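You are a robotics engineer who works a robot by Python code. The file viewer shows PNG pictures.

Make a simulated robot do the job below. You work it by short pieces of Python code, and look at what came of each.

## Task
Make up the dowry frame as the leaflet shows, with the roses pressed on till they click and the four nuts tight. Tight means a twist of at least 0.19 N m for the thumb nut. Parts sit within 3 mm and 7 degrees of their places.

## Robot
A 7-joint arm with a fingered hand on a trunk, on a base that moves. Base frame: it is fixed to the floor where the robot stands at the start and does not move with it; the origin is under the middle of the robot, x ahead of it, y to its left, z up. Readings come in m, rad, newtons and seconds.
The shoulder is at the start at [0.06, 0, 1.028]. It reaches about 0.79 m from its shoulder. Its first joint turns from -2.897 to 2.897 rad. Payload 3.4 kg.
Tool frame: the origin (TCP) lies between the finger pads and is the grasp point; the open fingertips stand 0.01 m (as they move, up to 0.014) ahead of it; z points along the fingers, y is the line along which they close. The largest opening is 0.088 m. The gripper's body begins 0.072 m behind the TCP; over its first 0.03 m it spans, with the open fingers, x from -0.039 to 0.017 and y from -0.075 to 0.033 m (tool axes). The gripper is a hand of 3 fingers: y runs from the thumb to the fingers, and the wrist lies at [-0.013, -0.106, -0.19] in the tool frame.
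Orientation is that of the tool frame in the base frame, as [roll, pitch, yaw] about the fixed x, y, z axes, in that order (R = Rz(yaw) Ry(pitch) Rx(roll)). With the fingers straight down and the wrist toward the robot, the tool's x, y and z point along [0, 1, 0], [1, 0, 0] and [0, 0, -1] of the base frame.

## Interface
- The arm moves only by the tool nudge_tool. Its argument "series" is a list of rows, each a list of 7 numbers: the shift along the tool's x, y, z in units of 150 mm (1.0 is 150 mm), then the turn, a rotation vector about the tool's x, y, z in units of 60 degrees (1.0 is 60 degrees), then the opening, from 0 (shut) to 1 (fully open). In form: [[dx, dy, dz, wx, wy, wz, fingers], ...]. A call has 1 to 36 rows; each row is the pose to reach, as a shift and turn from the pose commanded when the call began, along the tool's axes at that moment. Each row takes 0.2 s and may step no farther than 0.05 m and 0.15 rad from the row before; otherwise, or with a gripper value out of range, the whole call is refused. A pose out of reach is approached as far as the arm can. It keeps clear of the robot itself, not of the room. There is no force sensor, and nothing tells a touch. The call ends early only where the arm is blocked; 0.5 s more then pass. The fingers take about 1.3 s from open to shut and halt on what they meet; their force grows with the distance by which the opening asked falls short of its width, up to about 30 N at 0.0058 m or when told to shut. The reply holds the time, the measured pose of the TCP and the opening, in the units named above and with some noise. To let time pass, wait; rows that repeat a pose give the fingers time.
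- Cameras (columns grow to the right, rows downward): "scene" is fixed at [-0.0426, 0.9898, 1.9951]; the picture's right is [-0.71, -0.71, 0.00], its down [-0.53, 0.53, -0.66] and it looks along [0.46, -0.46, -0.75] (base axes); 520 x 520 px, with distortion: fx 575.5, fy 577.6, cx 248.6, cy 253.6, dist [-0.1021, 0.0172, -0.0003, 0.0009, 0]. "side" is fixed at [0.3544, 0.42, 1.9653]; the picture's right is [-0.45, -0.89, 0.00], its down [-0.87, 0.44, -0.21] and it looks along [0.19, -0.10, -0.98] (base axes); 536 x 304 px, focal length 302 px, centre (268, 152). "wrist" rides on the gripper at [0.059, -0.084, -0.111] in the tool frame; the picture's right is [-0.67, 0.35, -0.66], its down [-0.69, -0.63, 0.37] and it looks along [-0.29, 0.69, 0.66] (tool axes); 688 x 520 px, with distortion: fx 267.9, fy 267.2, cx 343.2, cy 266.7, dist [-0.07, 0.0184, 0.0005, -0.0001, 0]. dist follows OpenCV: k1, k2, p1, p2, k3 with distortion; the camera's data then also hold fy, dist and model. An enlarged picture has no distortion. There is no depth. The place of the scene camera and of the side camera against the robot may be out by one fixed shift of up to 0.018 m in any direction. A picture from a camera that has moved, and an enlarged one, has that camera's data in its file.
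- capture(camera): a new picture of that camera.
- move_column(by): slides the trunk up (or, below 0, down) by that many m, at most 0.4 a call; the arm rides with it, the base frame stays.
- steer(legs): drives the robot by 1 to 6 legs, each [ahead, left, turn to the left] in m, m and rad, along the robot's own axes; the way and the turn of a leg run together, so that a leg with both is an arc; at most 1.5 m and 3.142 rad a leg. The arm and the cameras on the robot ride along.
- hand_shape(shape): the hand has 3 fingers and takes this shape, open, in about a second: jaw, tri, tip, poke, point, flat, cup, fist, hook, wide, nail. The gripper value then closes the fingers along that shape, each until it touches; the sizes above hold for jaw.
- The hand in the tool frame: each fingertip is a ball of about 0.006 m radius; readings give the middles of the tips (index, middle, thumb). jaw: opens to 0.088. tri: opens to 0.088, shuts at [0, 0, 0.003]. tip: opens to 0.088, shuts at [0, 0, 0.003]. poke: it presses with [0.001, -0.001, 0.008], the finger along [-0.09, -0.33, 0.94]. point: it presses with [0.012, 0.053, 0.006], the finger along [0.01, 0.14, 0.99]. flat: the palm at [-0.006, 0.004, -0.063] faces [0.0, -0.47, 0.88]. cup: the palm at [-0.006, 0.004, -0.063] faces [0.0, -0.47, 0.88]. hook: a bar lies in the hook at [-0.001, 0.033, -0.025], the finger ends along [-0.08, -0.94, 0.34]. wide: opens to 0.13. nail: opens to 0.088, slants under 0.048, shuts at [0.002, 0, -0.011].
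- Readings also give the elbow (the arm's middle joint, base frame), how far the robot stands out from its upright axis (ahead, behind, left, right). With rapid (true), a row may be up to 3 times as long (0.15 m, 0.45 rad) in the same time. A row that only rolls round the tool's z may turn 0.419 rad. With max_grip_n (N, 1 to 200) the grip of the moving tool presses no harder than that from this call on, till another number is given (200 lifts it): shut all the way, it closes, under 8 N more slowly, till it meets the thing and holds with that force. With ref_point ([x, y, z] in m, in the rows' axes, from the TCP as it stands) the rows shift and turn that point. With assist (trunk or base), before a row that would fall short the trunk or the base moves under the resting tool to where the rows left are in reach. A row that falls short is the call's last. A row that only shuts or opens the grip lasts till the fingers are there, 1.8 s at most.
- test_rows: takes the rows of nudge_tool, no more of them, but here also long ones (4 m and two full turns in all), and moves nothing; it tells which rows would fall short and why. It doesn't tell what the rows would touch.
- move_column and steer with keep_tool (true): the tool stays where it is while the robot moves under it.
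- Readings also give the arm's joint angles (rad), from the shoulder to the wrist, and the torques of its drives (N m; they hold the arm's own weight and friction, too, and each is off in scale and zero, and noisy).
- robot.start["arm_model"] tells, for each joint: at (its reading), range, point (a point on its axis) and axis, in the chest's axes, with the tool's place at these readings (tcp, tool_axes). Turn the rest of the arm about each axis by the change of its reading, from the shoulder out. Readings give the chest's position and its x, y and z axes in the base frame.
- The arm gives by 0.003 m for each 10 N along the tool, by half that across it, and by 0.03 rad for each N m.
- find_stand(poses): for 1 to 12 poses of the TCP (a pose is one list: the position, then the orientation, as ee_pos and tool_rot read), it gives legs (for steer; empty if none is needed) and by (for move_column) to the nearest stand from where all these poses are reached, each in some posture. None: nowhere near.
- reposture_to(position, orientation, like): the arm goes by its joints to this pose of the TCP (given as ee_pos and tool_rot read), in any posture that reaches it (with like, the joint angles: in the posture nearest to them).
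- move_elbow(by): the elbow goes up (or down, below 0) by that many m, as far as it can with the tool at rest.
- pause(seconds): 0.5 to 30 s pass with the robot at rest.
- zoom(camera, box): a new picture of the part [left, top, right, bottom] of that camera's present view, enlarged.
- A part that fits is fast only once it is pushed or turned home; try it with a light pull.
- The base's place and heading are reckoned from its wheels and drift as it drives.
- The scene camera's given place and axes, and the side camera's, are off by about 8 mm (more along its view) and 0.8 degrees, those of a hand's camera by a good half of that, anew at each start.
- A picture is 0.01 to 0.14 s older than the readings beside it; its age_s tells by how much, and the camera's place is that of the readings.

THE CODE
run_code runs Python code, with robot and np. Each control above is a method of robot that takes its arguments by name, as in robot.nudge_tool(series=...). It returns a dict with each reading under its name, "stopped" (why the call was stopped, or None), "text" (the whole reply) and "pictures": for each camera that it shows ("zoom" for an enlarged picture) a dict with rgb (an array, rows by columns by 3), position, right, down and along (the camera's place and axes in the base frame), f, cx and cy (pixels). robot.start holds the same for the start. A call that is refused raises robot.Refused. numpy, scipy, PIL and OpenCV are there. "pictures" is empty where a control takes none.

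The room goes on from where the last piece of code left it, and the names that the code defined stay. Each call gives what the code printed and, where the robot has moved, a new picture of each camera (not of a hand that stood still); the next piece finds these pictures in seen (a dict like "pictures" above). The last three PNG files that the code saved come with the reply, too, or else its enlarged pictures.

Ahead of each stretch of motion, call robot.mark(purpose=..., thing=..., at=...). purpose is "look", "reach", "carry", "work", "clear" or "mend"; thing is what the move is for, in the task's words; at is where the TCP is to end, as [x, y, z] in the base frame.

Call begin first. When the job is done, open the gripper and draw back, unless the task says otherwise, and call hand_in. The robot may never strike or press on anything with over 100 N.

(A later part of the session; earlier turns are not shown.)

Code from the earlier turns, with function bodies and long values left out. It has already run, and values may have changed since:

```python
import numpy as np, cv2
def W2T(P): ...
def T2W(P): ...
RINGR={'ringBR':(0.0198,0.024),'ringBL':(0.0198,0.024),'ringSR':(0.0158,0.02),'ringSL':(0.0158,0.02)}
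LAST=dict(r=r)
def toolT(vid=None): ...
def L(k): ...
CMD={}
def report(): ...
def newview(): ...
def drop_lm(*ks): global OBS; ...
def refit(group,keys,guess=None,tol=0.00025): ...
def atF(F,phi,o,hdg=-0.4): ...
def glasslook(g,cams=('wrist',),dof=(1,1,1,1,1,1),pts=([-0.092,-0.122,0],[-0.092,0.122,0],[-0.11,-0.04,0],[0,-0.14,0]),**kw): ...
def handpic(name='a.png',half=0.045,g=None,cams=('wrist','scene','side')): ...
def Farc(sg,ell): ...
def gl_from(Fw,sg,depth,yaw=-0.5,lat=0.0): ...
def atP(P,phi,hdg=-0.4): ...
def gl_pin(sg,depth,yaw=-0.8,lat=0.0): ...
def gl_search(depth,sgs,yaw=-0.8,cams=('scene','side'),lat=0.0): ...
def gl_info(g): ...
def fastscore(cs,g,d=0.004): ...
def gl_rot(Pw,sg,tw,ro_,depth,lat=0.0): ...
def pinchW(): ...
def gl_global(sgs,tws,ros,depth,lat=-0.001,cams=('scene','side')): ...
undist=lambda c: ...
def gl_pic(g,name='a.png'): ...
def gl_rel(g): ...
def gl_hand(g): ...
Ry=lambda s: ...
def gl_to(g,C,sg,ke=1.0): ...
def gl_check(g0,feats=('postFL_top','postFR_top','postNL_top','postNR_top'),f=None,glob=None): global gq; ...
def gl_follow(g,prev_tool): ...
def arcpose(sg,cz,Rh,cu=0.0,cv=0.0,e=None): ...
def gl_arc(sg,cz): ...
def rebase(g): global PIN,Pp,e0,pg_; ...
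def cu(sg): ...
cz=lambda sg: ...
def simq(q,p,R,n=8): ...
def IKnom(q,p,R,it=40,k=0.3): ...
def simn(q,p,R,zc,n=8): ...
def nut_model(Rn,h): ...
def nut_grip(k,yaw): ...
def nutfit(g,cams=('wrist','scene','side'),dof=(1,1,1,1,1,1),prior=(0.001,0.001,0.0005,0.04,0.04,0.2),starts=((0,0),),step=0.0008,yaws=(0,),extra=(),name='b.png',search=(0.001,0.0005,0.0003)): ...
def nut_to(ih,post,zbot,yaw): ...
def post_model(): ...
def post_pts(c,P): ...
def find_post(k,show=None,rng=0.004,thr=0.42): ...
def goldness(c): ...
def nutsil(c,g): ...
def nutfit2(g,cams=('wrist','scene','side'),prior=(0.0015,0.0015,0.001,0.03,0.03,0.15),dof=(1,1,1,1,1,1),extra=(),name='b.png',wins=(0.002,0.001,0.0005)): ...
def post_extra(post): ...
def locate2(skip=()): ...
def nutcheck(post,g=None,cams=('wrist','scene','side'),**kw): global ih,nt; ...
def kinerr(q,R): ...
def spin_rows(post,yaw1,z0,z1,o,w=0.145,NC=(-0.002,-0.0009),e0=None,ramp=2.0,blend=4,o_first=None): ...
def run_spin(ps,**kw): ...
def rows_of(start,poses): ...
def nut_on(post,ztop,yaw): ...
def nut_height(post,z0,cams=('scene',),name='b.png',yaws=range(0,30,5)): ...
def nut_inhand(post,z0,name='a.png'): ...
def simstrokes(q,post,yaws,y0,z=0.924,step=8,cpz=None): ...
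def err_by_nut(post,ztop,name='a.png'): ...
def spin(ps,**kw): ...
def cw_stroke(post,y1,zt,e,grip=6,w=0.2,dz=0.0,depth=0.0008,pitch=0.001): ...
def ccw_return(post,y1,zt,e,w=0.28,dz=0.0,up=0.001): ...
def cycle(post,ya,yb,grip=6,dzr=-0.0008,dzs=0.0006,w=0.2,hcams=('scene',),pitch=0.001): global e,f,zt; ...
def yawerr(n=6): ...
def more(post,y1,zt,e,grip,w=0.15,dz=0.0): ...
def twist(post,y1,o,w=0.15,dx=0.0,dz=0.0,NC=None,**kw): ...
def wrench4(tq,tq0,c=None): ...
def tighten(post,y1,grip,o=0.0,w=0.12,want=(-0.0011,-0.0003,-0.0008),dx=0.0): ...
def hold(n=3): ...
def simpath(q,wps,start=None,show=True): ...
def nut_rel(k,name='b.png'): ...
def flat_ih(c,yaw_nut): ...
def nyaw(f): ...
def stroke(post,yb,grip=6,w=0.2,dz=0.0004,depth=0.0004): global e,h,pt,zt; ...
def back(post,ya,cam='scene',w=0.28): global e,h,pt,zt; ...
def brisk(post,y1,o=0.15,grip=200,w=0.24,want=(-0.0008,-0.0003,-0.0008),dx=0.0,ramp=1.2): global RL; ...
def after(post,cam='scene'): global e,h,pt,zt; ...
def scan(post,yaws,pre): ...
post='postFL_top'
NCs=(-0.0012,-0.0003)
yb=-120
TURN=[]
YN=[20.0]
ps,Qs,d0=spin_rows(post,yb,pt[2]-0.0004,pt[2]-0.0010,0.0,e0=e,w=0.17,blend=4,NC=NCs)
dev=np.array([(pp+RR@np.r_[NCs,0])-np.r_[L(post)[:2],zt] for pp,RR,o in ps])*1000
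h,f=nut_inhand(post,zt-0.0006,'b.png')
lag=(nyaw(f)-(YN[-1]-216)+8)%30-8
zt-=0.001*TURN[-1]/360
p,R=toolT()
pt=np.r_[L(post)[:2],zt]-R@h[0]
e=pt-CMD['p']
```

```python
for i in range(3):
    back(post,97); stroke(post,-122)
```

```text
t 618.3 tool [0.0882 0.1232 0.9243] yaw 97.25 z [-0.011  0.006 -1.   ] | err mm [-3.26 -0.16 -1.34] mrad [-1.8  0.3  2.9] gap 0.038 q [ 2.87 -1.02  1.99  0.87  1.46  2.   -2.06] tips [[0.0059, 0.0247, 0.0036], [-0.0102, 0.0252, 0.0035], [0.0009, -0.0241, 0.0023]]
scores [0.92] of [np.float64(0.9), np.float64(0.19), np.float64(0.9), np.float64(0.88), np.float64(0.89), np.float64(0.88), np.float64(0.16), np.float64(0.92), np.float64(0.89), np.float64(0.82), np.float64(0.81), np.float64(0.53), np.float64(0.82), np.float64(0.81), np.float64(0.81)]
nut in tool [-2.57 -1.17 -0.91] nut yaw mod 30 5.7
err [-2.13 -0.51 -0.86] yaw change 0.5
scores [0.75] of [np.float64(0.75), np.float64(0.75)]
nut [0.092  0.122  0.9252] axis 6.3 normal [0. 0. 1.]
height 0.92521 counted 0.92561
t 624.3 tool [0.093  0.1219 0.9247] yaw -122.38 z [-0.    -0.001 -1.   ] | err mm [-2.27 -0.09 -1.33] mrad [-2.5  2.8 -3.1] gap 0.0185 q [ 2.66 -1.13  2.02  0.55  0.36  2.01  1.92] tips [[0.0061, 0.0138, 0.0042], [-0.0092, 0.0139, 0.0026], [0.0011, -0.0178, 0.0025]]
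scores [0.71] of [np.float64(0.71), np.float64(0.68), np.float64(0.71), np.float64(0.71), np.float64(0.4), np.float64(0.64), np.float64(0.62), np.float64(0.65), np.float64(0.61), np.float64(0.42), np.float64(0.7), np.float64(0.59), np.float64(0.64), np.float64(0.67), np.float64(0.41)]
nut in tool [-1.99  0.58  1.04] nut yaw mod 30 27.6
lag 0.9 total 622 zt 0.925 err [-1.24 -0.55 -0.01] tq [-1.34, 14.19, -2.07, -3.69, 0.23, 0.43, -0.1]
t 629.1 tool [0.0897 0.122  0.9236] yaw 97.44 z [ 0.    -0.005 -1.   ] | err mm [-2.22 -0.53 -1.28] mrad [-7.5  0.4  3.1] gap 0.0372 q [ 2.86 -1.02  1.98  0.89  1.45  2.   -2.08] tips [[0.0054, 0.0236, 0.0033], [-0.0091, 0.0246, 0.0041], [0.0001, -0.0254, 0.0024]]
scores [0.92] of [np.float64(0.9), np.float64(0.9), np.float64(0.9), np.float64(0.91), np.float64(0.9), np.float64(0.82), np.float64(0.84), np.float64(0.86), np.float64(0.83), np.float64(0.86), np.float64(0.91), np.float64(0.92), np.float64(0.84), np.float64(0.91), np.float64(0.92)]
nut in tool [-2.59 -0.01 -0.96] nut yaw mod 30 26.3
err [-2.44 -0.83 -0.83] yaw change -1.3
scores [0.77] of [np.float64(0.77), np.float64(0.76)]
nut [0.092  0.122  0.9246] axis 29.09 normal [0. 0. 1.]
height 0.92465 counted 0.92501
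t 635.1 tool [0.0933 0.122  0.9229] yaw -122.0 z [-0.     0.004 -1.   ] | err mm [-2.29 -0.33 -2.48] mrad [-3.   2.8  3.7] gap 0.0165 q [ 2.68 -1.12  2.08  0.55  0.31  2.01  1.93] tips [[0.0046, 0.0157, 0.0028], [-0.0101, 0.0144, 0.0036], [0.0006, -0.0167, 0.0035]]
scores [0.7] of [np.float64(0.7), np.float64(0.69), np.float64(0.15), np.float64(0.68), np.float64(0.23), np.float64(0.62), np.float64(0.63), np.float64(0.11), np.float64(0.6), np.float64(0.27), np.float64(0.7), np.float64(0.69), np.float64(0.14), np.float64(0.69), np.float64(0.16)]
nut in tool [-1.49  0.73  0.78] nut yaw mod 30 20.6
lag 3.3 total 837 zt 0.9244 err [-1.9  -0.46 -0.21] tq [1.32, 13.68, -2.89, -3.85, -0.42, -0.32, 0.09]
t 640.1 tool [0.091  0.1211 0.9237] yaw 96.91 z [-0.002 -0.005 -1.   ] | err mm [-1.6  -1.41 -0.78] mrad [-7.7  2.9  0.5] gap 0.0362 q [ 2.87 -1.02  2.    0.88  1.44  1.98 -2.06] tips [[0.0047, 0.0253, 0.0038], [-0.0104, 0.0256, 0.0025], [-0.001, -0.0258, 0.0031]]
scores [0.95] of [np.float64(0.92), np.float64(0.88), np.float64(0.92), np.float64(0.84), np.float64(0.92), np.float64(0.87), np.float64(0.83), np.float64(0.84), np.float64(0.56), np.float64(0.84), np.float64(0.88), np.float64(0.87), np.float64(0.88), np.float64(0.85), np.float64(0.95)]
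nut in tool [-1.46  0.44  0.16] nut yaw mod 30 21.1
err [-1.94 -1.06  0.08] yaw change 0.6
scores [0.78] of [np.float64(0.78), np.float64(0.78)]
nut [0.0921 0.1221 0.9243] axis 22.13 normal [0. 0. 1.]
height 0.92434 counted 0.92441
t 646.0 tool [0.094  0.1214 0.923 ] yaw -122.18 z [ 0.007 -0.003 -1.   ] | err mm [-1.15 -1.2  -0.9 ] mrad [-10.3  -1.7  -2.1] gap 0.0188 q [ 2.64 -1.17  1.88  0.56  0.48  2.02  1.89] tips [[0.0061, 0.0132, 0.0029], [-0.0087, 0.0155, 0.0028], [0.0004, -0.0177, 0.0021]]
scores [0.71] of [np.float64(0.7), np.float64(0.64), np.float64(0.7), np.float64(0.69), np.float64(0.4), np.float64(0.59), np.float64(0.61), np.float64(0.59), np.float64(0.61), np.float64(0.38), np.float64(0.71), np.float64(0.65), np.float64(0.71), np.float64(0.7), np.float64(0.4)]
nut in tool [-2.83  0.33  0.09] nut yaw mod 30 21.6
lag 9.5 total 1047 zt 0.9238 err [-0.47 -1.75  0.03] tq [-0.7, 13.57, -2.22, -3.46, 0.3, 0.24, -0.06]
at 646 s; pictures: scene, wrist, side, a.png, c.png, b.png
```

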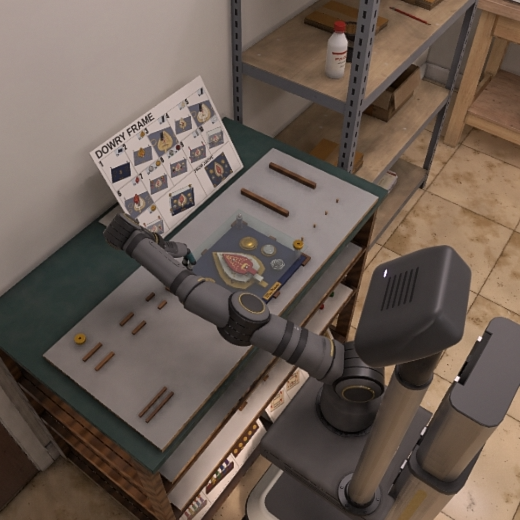

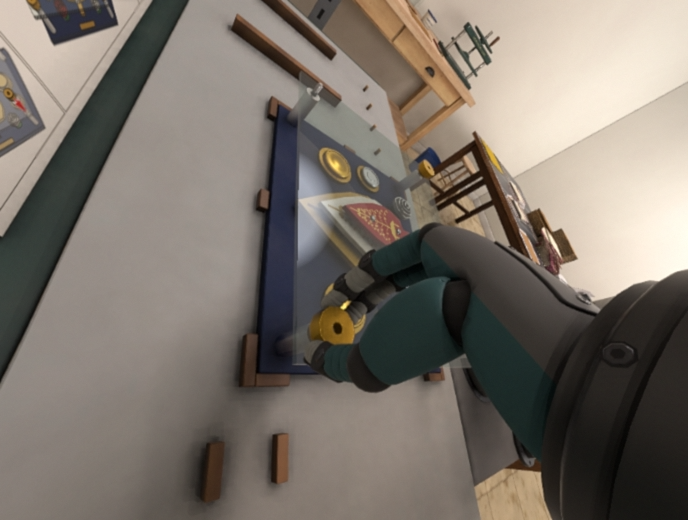

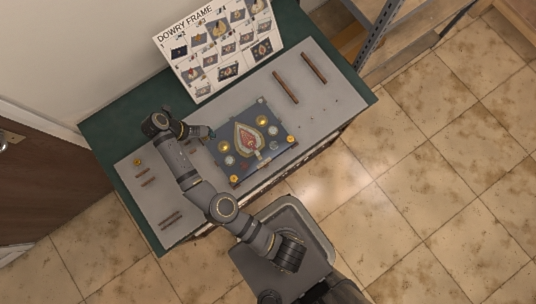

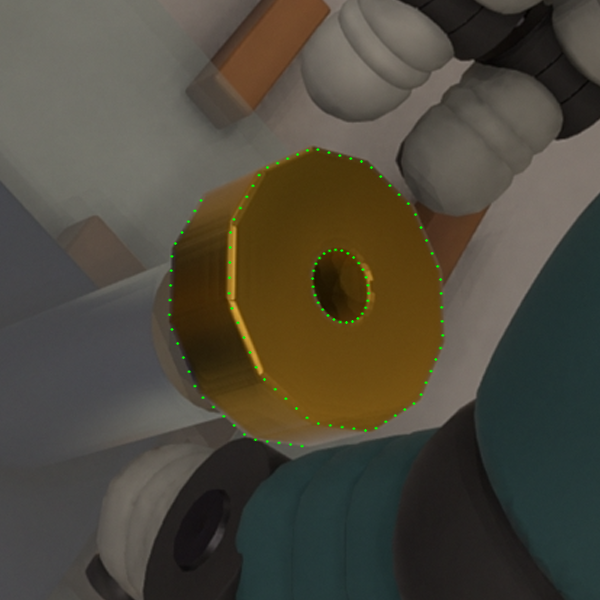

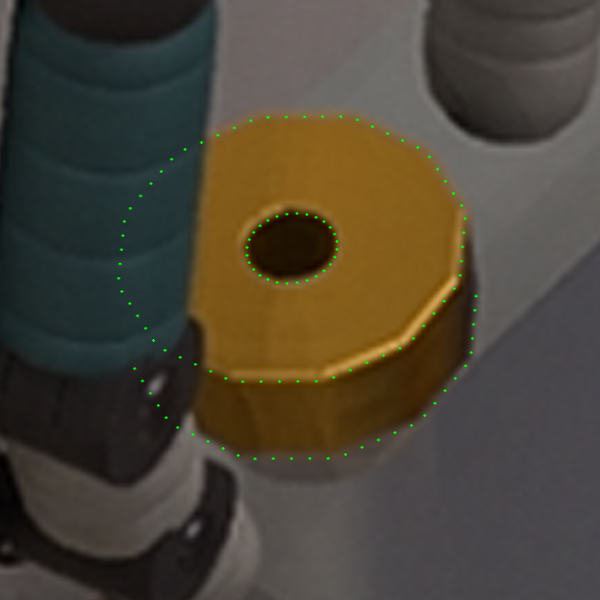

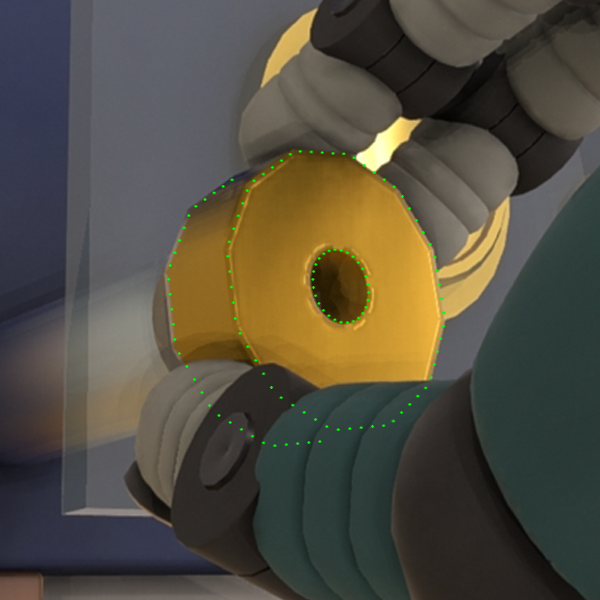

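```python
back(post,97); stroke(post,-122); back(post,97)
```

```text
t 650.8 tool [0.0891 0.1229 0.9228] yaw 97.17 z [-0.001  0.005 -1.   ] | err mm [-2.05 -0.81 -0.85] mrad [-4.9 -2.9 -0.3] gap 0.037 q [ 2.86 -1.01  2.01  0.9   1.44  1.98 -2.08] tips [[0.0051, 0.0241, 0.0031], [-0.0082, 0.0249, 0.0038], [-0.0003, -0.0245, 0.0011]]
scores [0.88] of [np.float64(0.88), np.float64(0.84), np.float64(0.83), np.float64(0.84), np.float64(0.83), np.float64(0.85), np.float64(0.8), np.float64(0.85), np.float64(0.86), np.float64(0.81), np.float64(0.88), np.float64(0.88), np.float64(0.87), np.float64(0.88), np.float64(0.88)]
nut in tool [-2.99 -1.07 -1.25] nut yaw mod 30 22.4
err [-2.18 -0.94 -1.05] yaw change 0.8
scores [0.75] of [np.float64(0.75), np.float64(0.74)]
nut [0.092  0.122  0.9234] axis 21.86 normal [0. 0. 1.]
height 0.9234 counted 0.92382
t 656.6 tool [0.0921 0.1222 0.924 ] yaw -121.89 z [-0.004  0.001 -1.   ] | err mm [-3.3  -0.27 -0.46] mrad [-3.1  3.6  2.1] gap 0.0188 q [ 2.65 -1.14  1.97  0.57  0.4   2.01  1.9 ] tips [[0.0049, 0.015, 0.0037], [-0.0101, 0.0139, 0.0031], [0.0005, -0.0169, 0.0027]]
scores [0.71] of [np.float64(0.67), np.float64(0.4), np.float64(0.66), np.float64(0.64), np.float64(0.39), np.float64(0.67), np.float64(0.29), np.float64(0.69), np.float64(0.64), np.float64(0.54), np.float64(0.69), np.float64(0.26), np.float64(0.71), np.float64(0.68), np.float64(0.46)]
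nut in tool [-1.53  1.19  1.33] nut yaw mod 30 19.6
lag 6.3 total 1260 zt 0.9232 err [-1.35 -0.21  0.1 ] tq [-0.54, 13.73, -2.4, -3.13, -0.06, 0.08, -0.01]
t 661.7 tool [0.0914 0.1223 0.9222] yaw 96.95 z [-0.002  0.002 -1.   ] | err mm [-0.67  0.12 -0.74] mrad [-1.2  3.1 -0. ] gap 0.0369 q [ 2.86 -1.02  2.01  0.9   1.44  1.98 -2.08] tips [[0.0048, 0.0245, 0.0043], [-0.0085, 0.0237, 0.0027], [0.0, -0.0248, 0.003]]
scores [0.93] of [np.float64(0.9), np.float64(0.91), np.float64(0.24), np.float64(0.87), np.float64(0.13), np.float64(0.85), np.float64(0.93), np.float64(0.21), np.float64(0.82), np.float64(0.14), np.float64(0.93), np.float64(0.93), np.float64(0.15), np.float64(0.92), np.float64(0.12)]
nut in tool [-2.1   0.84 -0.85] nut yaw mod 30 20.0
err [-1.95 -1.22 -0.6 ] yaw change 0.4
scores [0.77] of [np.float64(0.77), np.float64(0.77)]
nut [0.092  0.122  0.9228] axis 20.51 normal [0. 0. 1.]
height 0.92281 counted 0.92323
at 662 s; pictures: scene, wrist, side, b.png, a.png, c.png
```

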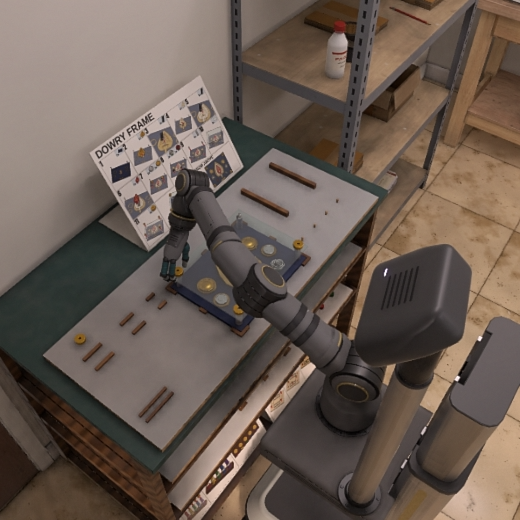

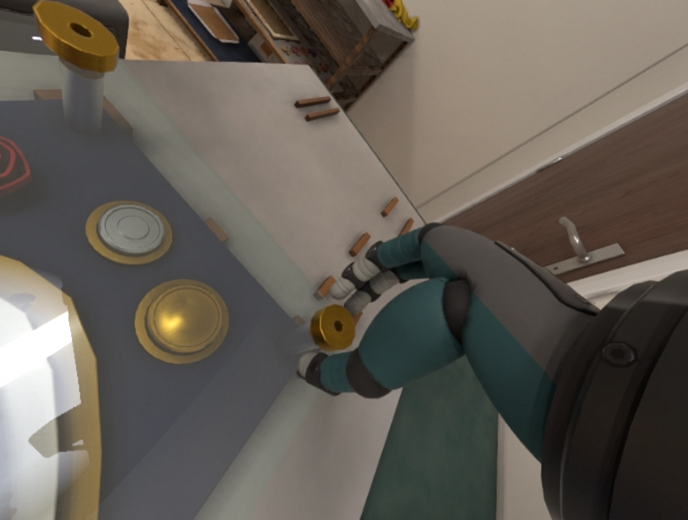

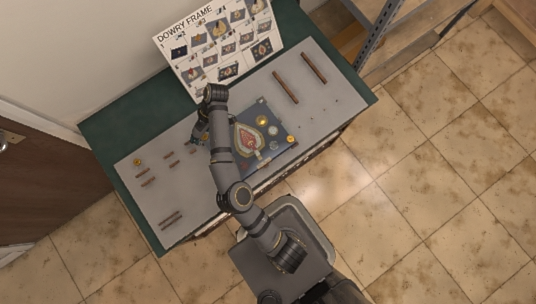

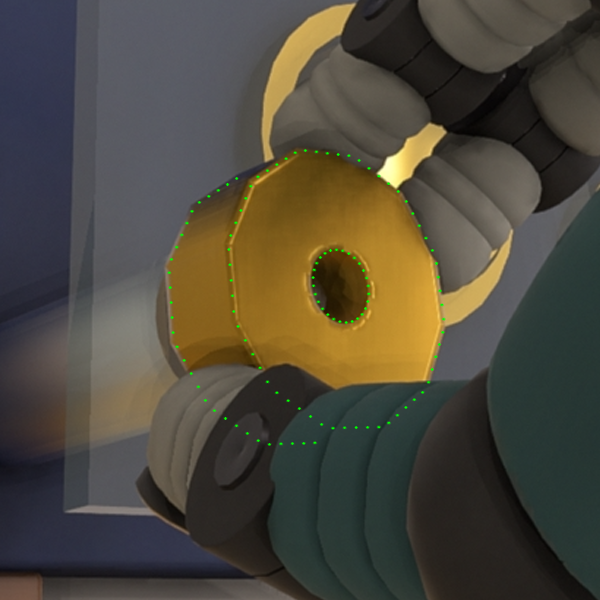

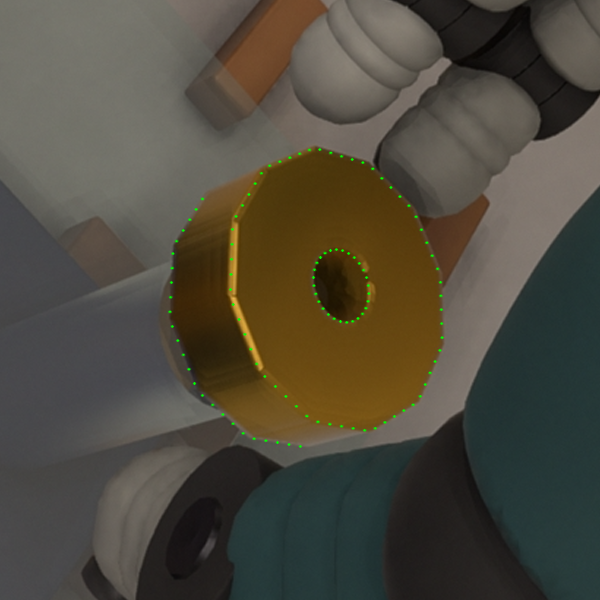

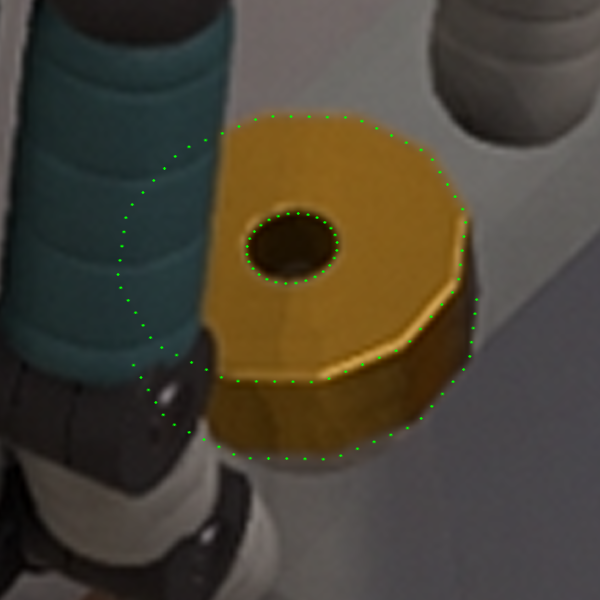

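```python
zt=0.9232; stroke(post,-112,grip=9)
zt=0.9226; vy=YN[-1]; ys=-50-((-50+180-(vy+5))%30); print('start yaw',ys)
NCs=(-0.0003,-0.0003); ccw_return(post,ys,zt,e,dz=-0.0003,up=-0.0003,w=0.24); after(post)
```

```text
t 667.3 tool [0.0952 0.1209 0.9215] yaw -112.03 z [ 0.006 -0.013 -1.   ] | err mm [-0.08 -2.22 -1.8 ] mrad [-13.6  -1.3  -1.1] gap 0.019 q [ 2.46 -1.22  1.62  0.82  0.6   1.86  1.63] tips [[0.0053, 0.014, 0.003], [-0.0089, 0.0145, 0.0028], [0.0007, -0.0166, 0.0022]]
scores [0.65] of [np.float64(0.56), np.float64(0.65), np.float64(0.14), np.float64(0.35), np.float64(0.33), np.float64(0.52), np.float64(0.65), np.float64(0.1), np.float64(0.39), np.float64(0.41), np.float64(0.43), np.float64(0.61), np.float64(0.07), np.float64(0.35), np.float64(0.31)]
nut in tool [-2.68  0.53  0.52] nut yaw mod 30 5.7
lag 14.7 total 1454 zt 0.9227 err [-0.56 -1.57 -0.08] tq [-0.64, 12.06, -3.53, -2.32, 0.13, 1.04, -0.12]
start yaw -79.2819106298128
t 669.6 tool [0.0904 0.1247 0.9205] yaw -79.18 z [-0.007  0.013 -1.   ] | err mm [-2.55  1.29 -1.34] mrad [-0.9  5.   0.2] gap 0.0364 q [ 2.13 -1.1   1.59  1.32  0.55  1.35  1.09] tips [[0.0045, 0.0236, 0.0025], [-0.0093, 0.0234, 0.0044], [0.0001, -0.0244, 0.0017]]
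scores [0.91] of [np.float64(0.9), np.float64(0.83), np.float64(0.29), np.float64(0.91), np.float64(0.15), np.float64(0.91), np.float64(0.89), np.float64(0.27), np.float64(0.91), np.float64(0.16), np.float64(0.8), np.float64(0.7), np.float64(0.33), np.float64(0.83), np.float64(0.15)]
nut in tool [ 1.16  2.49 -0.68] nut yaw mod 30 5.3
err [-2.53  0.9   0.07] nut advanced (mod 30) 0.5
scores [0.23] of [np.float64(0.23), np.float64(0.23)]
nut [0.0921 0.122  0.9223] axis 7.64 normal [0. 0. 1.]
height 0.92233 counted 0.9226
at 670 s; pictures: scene, wrist, side, b.png, a.png, c.png
```

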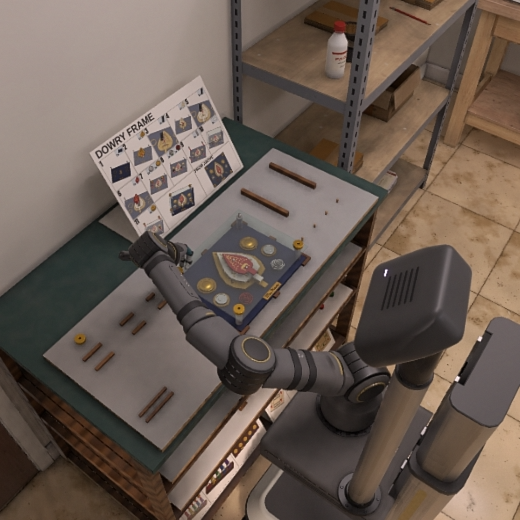

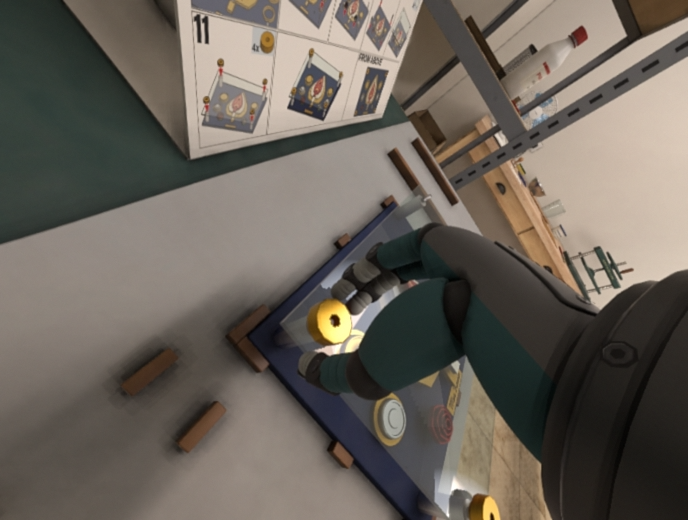

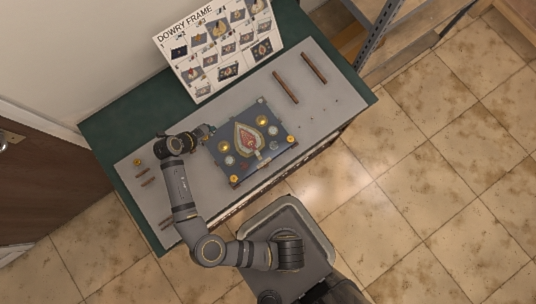

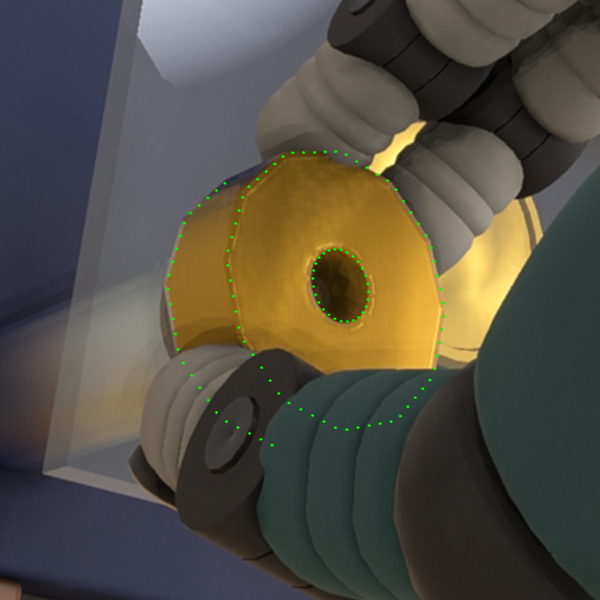

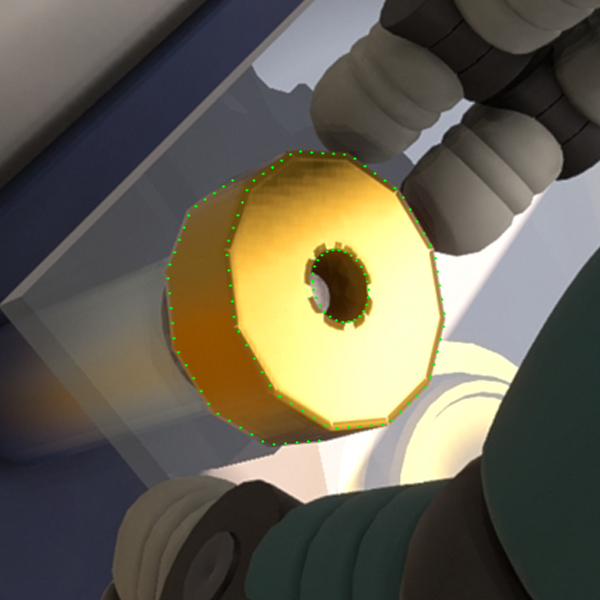

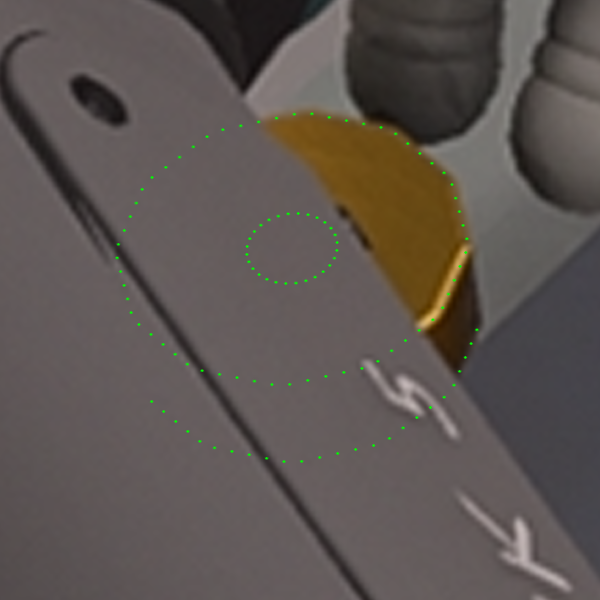

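```python
brisk(post,-119,want=(-0.0004,0.0003,-0.0008),dx=-0.0015); after(post)
```

```text
centre by [ 1.94 -1.85 -0.16]
rows 4
loaded: t 673.1 tips [[0.0048, 0.0127, 0.0042], [-0.0089, 0.0108, 0.003], [0.0002, -0.0155, 0.0031]] tq [0.99, 11.16, -3.04, -1.19, 0.03, -0.76, 0.03]
open: t 674.3 tq [0.86, 11.37, -3.01, -1.17, -0.03, 0.01, -0.05] spring-back mrad [-0.9  0.3  2. ] mm (tool) [ 1.7  0.6 -1.2]
F tool [-3.1  1.  -0.7] twist on hand -0.008 +- 0.069 res [ 0.21 -0.    0.02 -0.17  0.03  0.05 -0.  ]
board moved by 1.07 mm -> [-1.79  8.22 -6.52] n 7 res 4e-05
t 674.3 tool [0.0898 0.1215 0.9202] yaw -118.96 z [ 0.002  0.012 -1.   ] | err mm [-2.9  -0.78 -1.8 ] mrad [-3.   6.9 -0.7] gap 0.0354 q [ 2.55 -1.23  1.64  0.69  0.65  1.97  1.75] tips [[0.0049, 0.0243, 0.0034], [-0.0093, 0.0254, 0.0039], [0.0001, -0.0257, 0.003]]
scores [0.96] of [np.float64(0.87), np.float64(0.96), np.float64(0.93), np.float64(0.86), np.float64(0.88), np.float64(0.88), np.float64(0.77), np.float64(0.95), np.float64(0.83), np.float64(0.81), np.float64(0.95), np.float64(0.55), np.float64(0.95), np.float64(0.96), np.float64(0.95)]
nut in tool [ 1.65 -1.28 -2.52] nut yaw mod 30 21.6
err [-2.64 -0.57 -1.89] nut advanced (mod 30) 13.7
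scores [0.26] of [np.float64(0.26), np.float64(0.26)]
nut [0.092  0.122  0.9223] axis 19.84 normal [0. 0. 1.]
height 0.92233 counted 0.9226
at 674 s; pictures: scene, wrist, side, a.png, c.png
```

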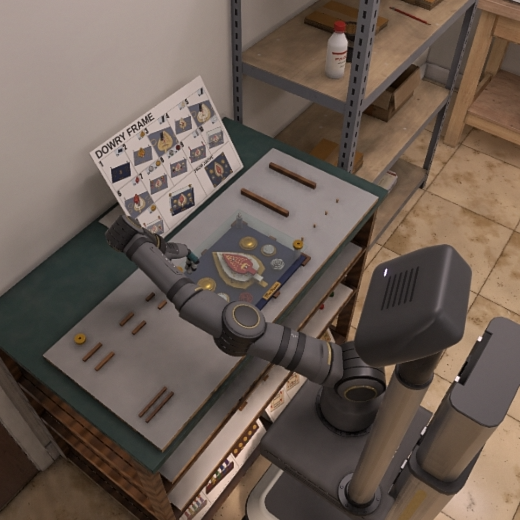

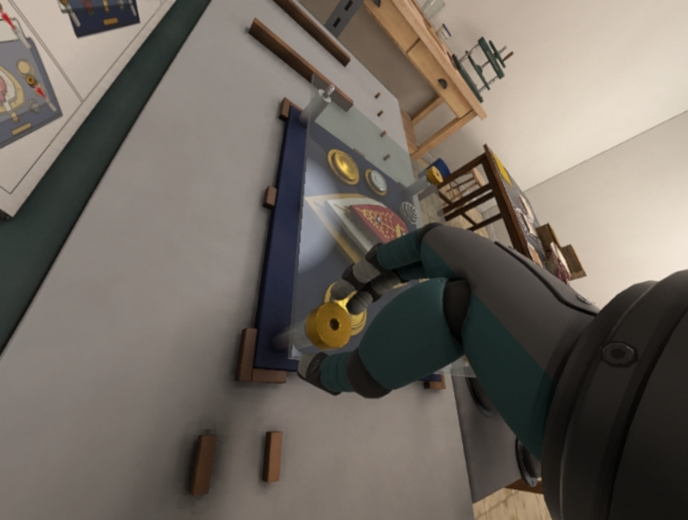

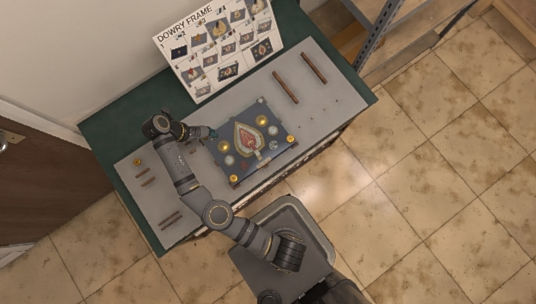

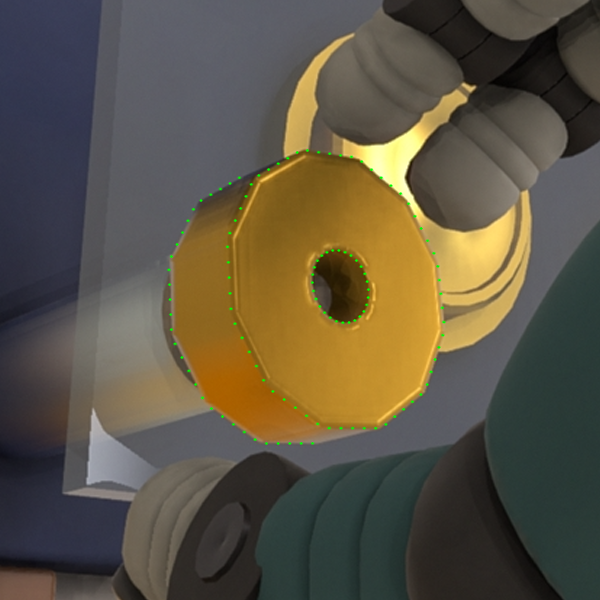

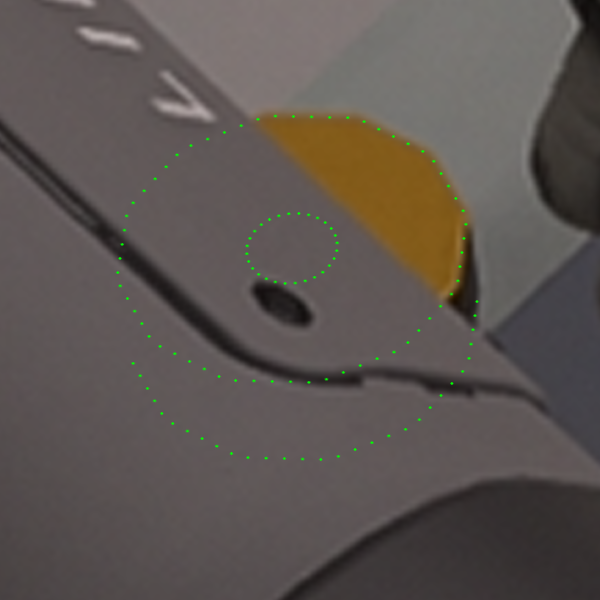

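```python
NCs=(-0.0008,-0.0003); ccw_return(post,-54,zt,e+[0.0003,0.0008,0.0008],dz=-0.0002,up=-0.0003,w=0.24); after(post,None)
assert np.hypot(*(h[0][:2]-NCs))<0.0035 and abs(h[0][2]+0.0008)<0.003
brisk(post,-102,want=(-0.0006,0.0,-0.0006),dx=-0.0005); after(post)
```

```text
t 677.1 tool [0.0927 0.1233 0.9217] yaw -53.92 z [ 0.005 -0.002 -1.   ] | err mm [-2.47  1.23 -1.15] mrad [-5.7  0.8 -0.3] gap 0.0356 q [ 1.99 -0.92  1.64  1.57  0.53  0.98  0.69] tips [[0.0052, 0.0253, 0.0041], [-0.0093, 0.0254, 0.0039], [0.0001, -0.0257, 0.003]]
scores [0.91] of [np.float64(0.91), np.float64(0.72), np.float64(0.86), np.float64(0.9), np.float64(0.47), np.float64(0.85), np.float64(0.7), np.float64(0.91), np.float64(0.89), np.float64(0.5), np.float64(0.91), np.float64(0.75), np.float64(0.91), np.float64(0.91), np.float64(0.49)]
nut in tool [-1.23 -0.06 -0.38] nut yaw mod 30 22.5
err [-2.11  0.66 -0.62] nut advanced (mod 30) -1.0
centre by [-0.55 -0.32 -0.22]
rows 5
loaded: t 680.0 tips [[0.0059, 0.0123, 0.0026], [-0.0092, 0.0134, 0.003], [-0.0028, -0.0169, 0.0013]] tq [1.52, 11.49, -4.86, -1.28, -0.79, 0.92, 0.01]
open: t 681.4 tq [1.07, 11.56, -4.77, -1.9, -0.44, -0.11, -0.04] spring-back mrad [ 4.3  2.8 -2. ] mm (tool) [-0.1 -0.7 -0.5]
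F tool [ 4.  -1.   0.3] twist on hand 0.206 +- 0.07 res [-0.21  0.1  -0.03  0.26  0.01 -0.07  0.  ]
board moved by 0.99 mm -> [-2.55  7.73 -4.06] n 8 res 8e-05
t 681.4 tool [0.0927 0.1212 0.923 ] yaw -102.04 z [ 0.002 -0.    -1.   ] | err mm [-2.75 -0.29  0.1 ] mrad [-0.4  2.   2.3] gap 0.0365 q [ 2.35 -1.18  1.62  1.    0.56  1.7   1.46] tips [[0.0046, 0.0246, 0.0029], [-0.0098, 0.0243, 0.0027], [0.0001, -0.0253, 0.0016]]
scores [0.95] of [np.float64(0.92), np.float64(0.93), np.float64(0.91), np.float64(0.95), np.float64(0.93), np.float64(0.8), np.float64(0.67), np.float64(0.78), np.float64(0.93), np.float64(0.83), np.float64(0.91), np.float64(0.83), np.float64(0.91), np.float64(0.95), np.float64(0.91)]
nut in tool [-1.02 -1.15 -0.76] nut yaw mod 30 24.0
err [-2.61 -0.79 -1.04] nut advanced (mod 30) -1.5
scores [0.75] of [np.float64(0.75), np.float64(0.75)]
nut [0.092  0.122  0.9224] axis 24.03 normal [0. 0. 1.]
height 0.92242 counted 0.9226
at 681 s; pictures: scene, wrist, side, a.png, c.png
```

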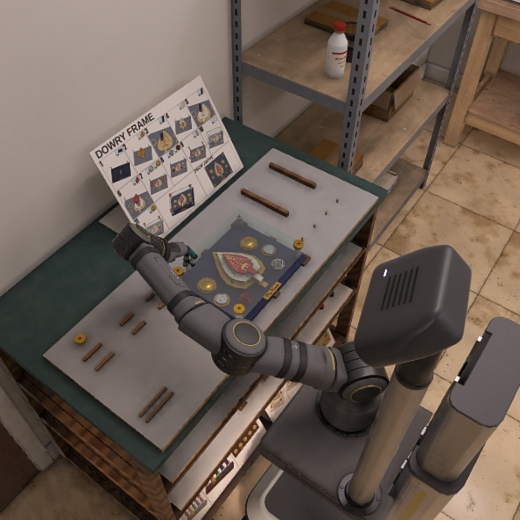

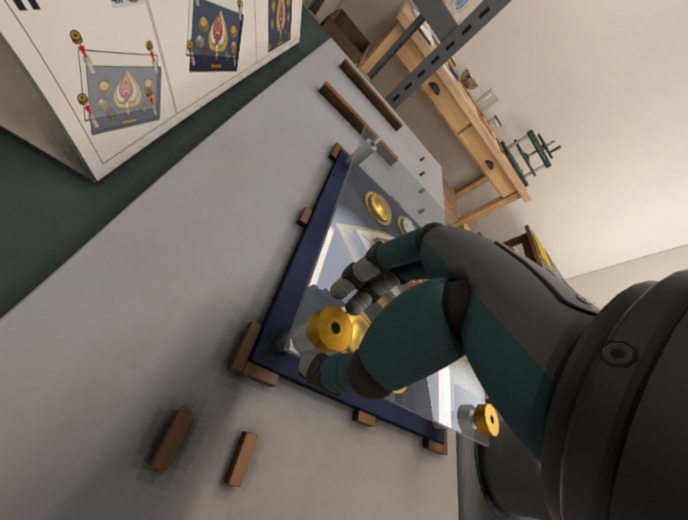

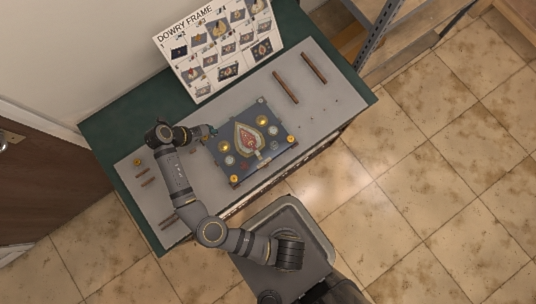

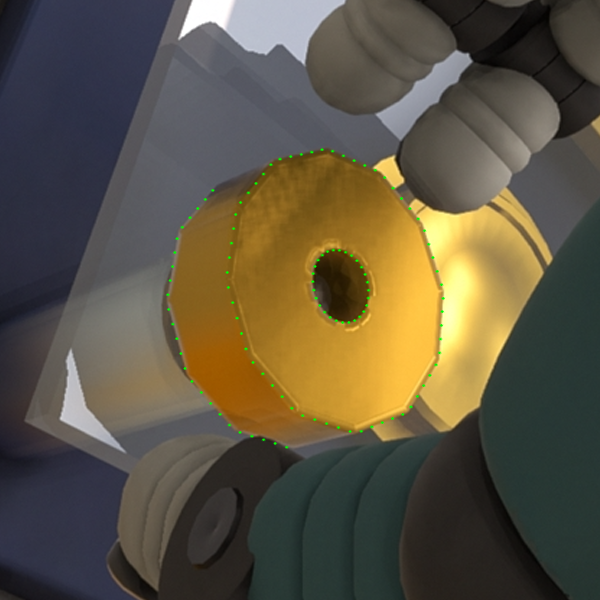

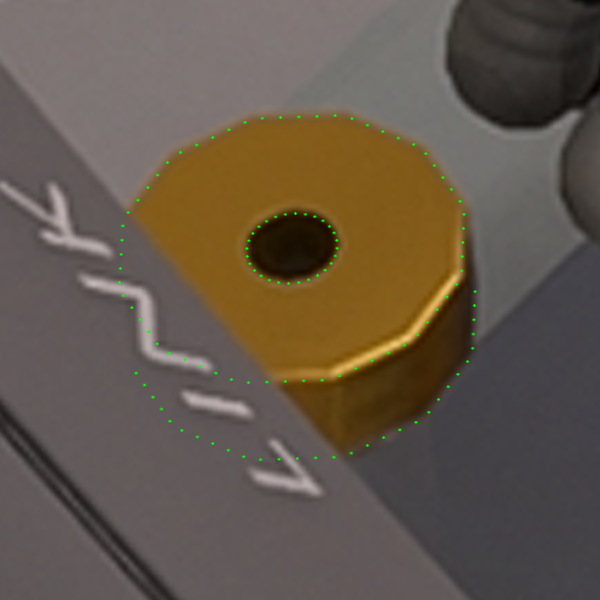

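```python
ccw_return(post,-61,zt,e+[0.0003,0.0008,0.0003],dz=-0.0002,up=-0.0003,w=0.24); after(post,None)
assert np.hypot(*(h[0][:2]-NCs))<0.0035 and abs(h[0][2]+0.0008)<0.003
brisk(post,-98,want=(-0.0006,0.0,-0.0006),dx=-0.0003); after(post)
```

```text
t 683.2 tool [0.0922 0.1225 0.9202] yaw -61.15 z [-0.003 -0.002 -1.   ] | err mm [-2.99  0.34 -2.37] mrad [-3.4  4.3 -0.7] gap 0.0365 q [ 2.02 -0.98  1.62  1.51  0.53  1.09  0.81] tips [[0.0046, 0.0246, 0.0029], [-0.0098, 0.0243, 0.0027], [0.0001, -0.0253, 0.0016]]
scores [0.95] of [np.float64(0.93), np.float64(0.88), np.float64(0.95), np.float64(0.94), np.float64(0.52), np.float64(0.85), np.float64(0.71), np.float64(0.85), np.float64(0.83), np.float64(0.63), np.float64(0.93), np.float64(0.78), np.float64(0.94), np.float64(0.93), np.float64(0.46)]
nut in tool [-1.42  0.78  0.19] nut yaw mod 30 24.7
err [-2.25  1.24  0.18] nut advanced (mod 30) -0.7
centre by [-0.35 -1.08 -0.79]
rows 4
loaded: t 685.8 tips [[0.0062, 0.0128, 0.003], [-0.0092, 0.0118, 0.0031], [-0.0037, -0.017, 0.0019]] tq [1.8, 11.66, -5.41, -2.47, -0.46, -0.48, 0.25]
open: t 687.3 tq [1.1, 11.15, -5.04, -2.01, -0.44, -0.1, -0.02] spring-back mrad [-1.  1. -3.] mm (tool) [ 2.5  0.5 -0.9]
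F tool [-2.6  0.   0.9] twist on hand 0.231 +- 0.07 res [-0.29 -0.16 -0.15  0.18 -0.01 -0.06  0.  ]
board moved by 0.97 mm -> [-1.97  7.68 -8.19] n 8 res 9e-05
t 687.3 tool [0.0917 0.1198 0.9192] yaw -97.78 z [-0.002 -0.002 -1.   ] | err mm [-1.87 -1.45 -2.83] mrad [-4.7  2.7  0.2] gap 0.0359 q [ 2.3  -1.17  1.61  1.06  0.55  1.63  1.39] tips [[0.0048, 0.0243, 0.0051], [-0.0085, 0.0236, 0.004], [-0.0009, -0.0245, 0.0026]]
scores [0.95] of [np.float64(0.76), np.float64(0.8), np.float64(0.17), np.float64(0.48), np.float64(0.53), np.float64(0.91), np.float64(0.95), np.float64(0.18), np.float64(0.22), np.float64(0.86), np.float64(0.91), np.float64(0.95), np.float64(0.18), np.float64(0.2), np.float64(0.74)]
nut in tool [ 0.85 -1.36 -1.77] nut yaw mod 30 17.2
err [-2.54 -0.48 -1.18] nut advanced (mod 30) 7.4
scores [0.8] of [np.float64(0.8), np.float64(0.8)]
nut [0.092  0.122  0.9223] axis 17.24 normal [0. 0. 1.]
height 0.92233 counted 0.9226
at 687 s; pictures: scene, wrist, side, a.png, c.png
```

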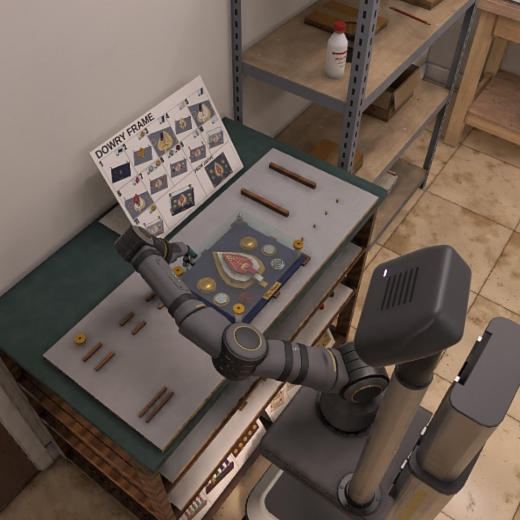

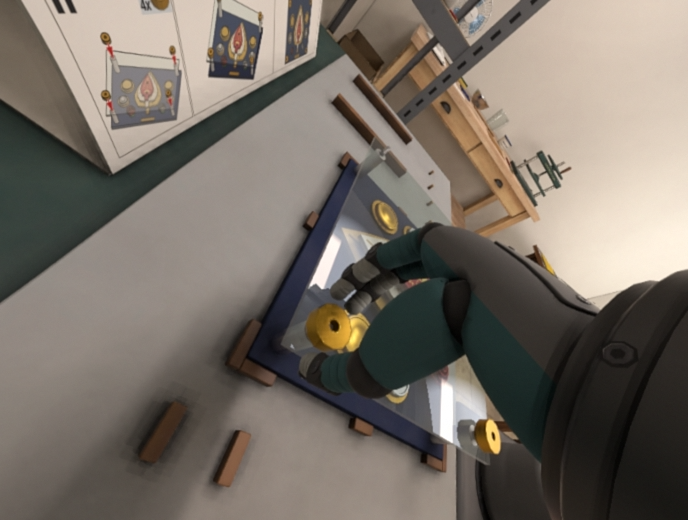

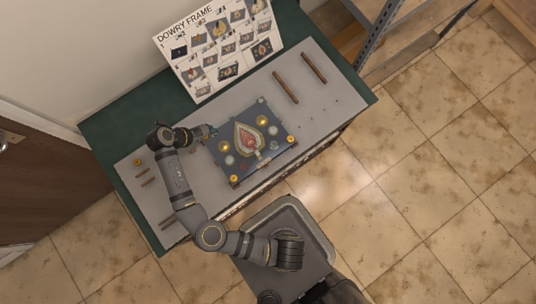

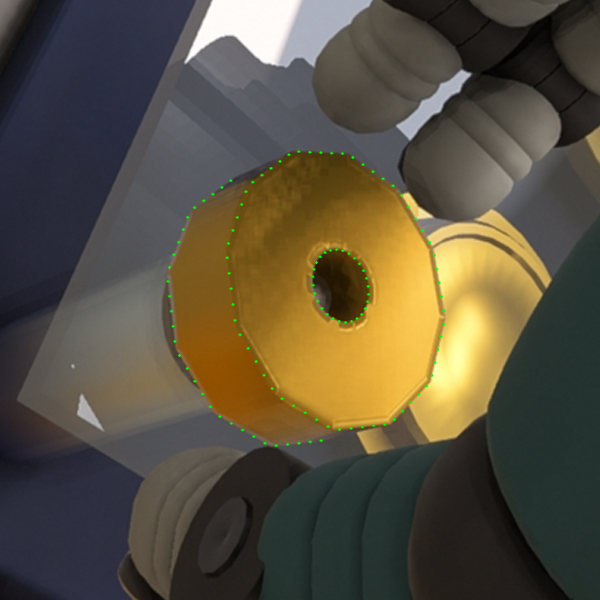

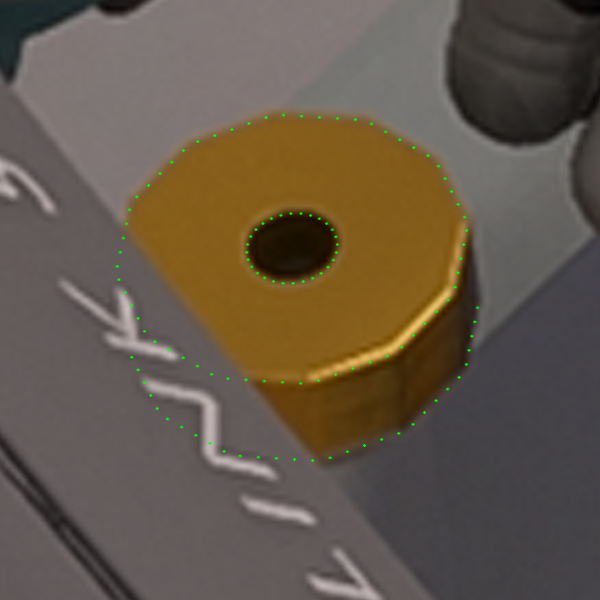

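```python
NCs=(-0.0008,-0.0003); ccw_return(post,-68,zt,e+[0.0002,0.0012,0.0008],dz=-0.0002,up=-0.0003,w=0.24); after(post,None)
assert np.hypot(*(h[0][:2]-NCs))<0.0035 and abs(h[0][2]+0.0008)<0.003
brisk(post,-102,want=(-0.0009,0.0,-0.0004),dx=0.0,w=0.3,ramp=0.8); after(post)
```

```text
t 688.8 tool [0.0916 0.1201 0.9212] yaw -68.07 z [-0.002  0.    -1.   ] | err mm [-3.65 -1.22 -1.08] mrad [-5.1  4.3 -1.5] gap 0.0363 q [ 2.07 -1.03  1.61  1.43  0.53  1.18  0.92] tips [[0.0048, 0.0243, 0.0051], [-0.0085, 0.0236, 0.004], [0.0001, -0.0255, 0.0028]]
scores [0.89] of [np.float64(0.86), np.float64(0.8), np.float64(0.88), np.float64(0.81), np.float64(0.84), np.float64(0.89), np.float64(0.68), np.float64(0.84), np.float64(0.87), np.float64(0.87), np.float64(0.88), np.float64(0.86), np.float64(0.84), np.float64(0.87), np.float64(0.87)]
nut in tool [-0.97  0.29  1.83] nut yaw mod 30 15.6
err [-2.38  1.33  2.11] nut advanced (mod 30) 1.6
centre by [ 0.04 -0.3  -2.23]
rows 2
loaded: t 691.1 tips [[0.006, 0.0114, 0.0045], [-0.0098, 0.0097, 0.0032], [-0.0053, -0.0152, 0.0021]] tq [2.23, 9.63, -3.79, -0.98, -0.12, -0.48, 0.09]
open: t 692.6 tq [1.02, 10.32, -3.67, -1.56, 0.1, 0.01, -0.07] spring-back mrad [ 0.9 -2.1 -3. ] mm (tool) [2.2 1.  0.9]
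F tool [-2.5 -2.1 -1.6] twist on hand 0.094 +- 0.07 res [ 0.13  0.11  0.04 -0.02  0.03  0.02 -0.  ]
t 692.6 tool [0.0916 0.1208 0.9203] yaw -102.02 z [ 0.001  0.001 -1.   ] | err mm [-3.75  0.27  0.  ] mrad [-4.6  2.6  0.2] gap 0.0336 q [ 2.35 -1.19  1.62  0.99  0.57  1.7   1.46] tips [[0.0065, 0.0253, 0.0033], [-0.0098, 0.0242, 0.0038], [0.0007, -0.0256, 0.003]]
scores [0.9] of [np.float64(0.8), np.float64(0.81), np.float64(0.77), np.float64(0.78), np.float64(0.55), np.float64(0.84), np.float64(0.8), np.float64(0.85), np.float64(0.9), np.float64(0.72), np.float64(0.86), np.float64(0.84), np.float64(0.84), np.float64(0.85), np.float64(0.35)]
nut in tool [-0.18 -2.27 -2.46] nut yaw mod 30 13.1
err [-3.58 -0.74 -0.14] nut advanced (mod 30) 2.5
scores [0.72] of [np.float64(0.72), np.float64(0.72)]
nut [0.092  0.122  0.9222] axis 12.55 normal [0. 0. 1.]
height 0.92222 counted 0.9226
at 693 s; pictures: scene, wrist, side, a.png, c.png
```

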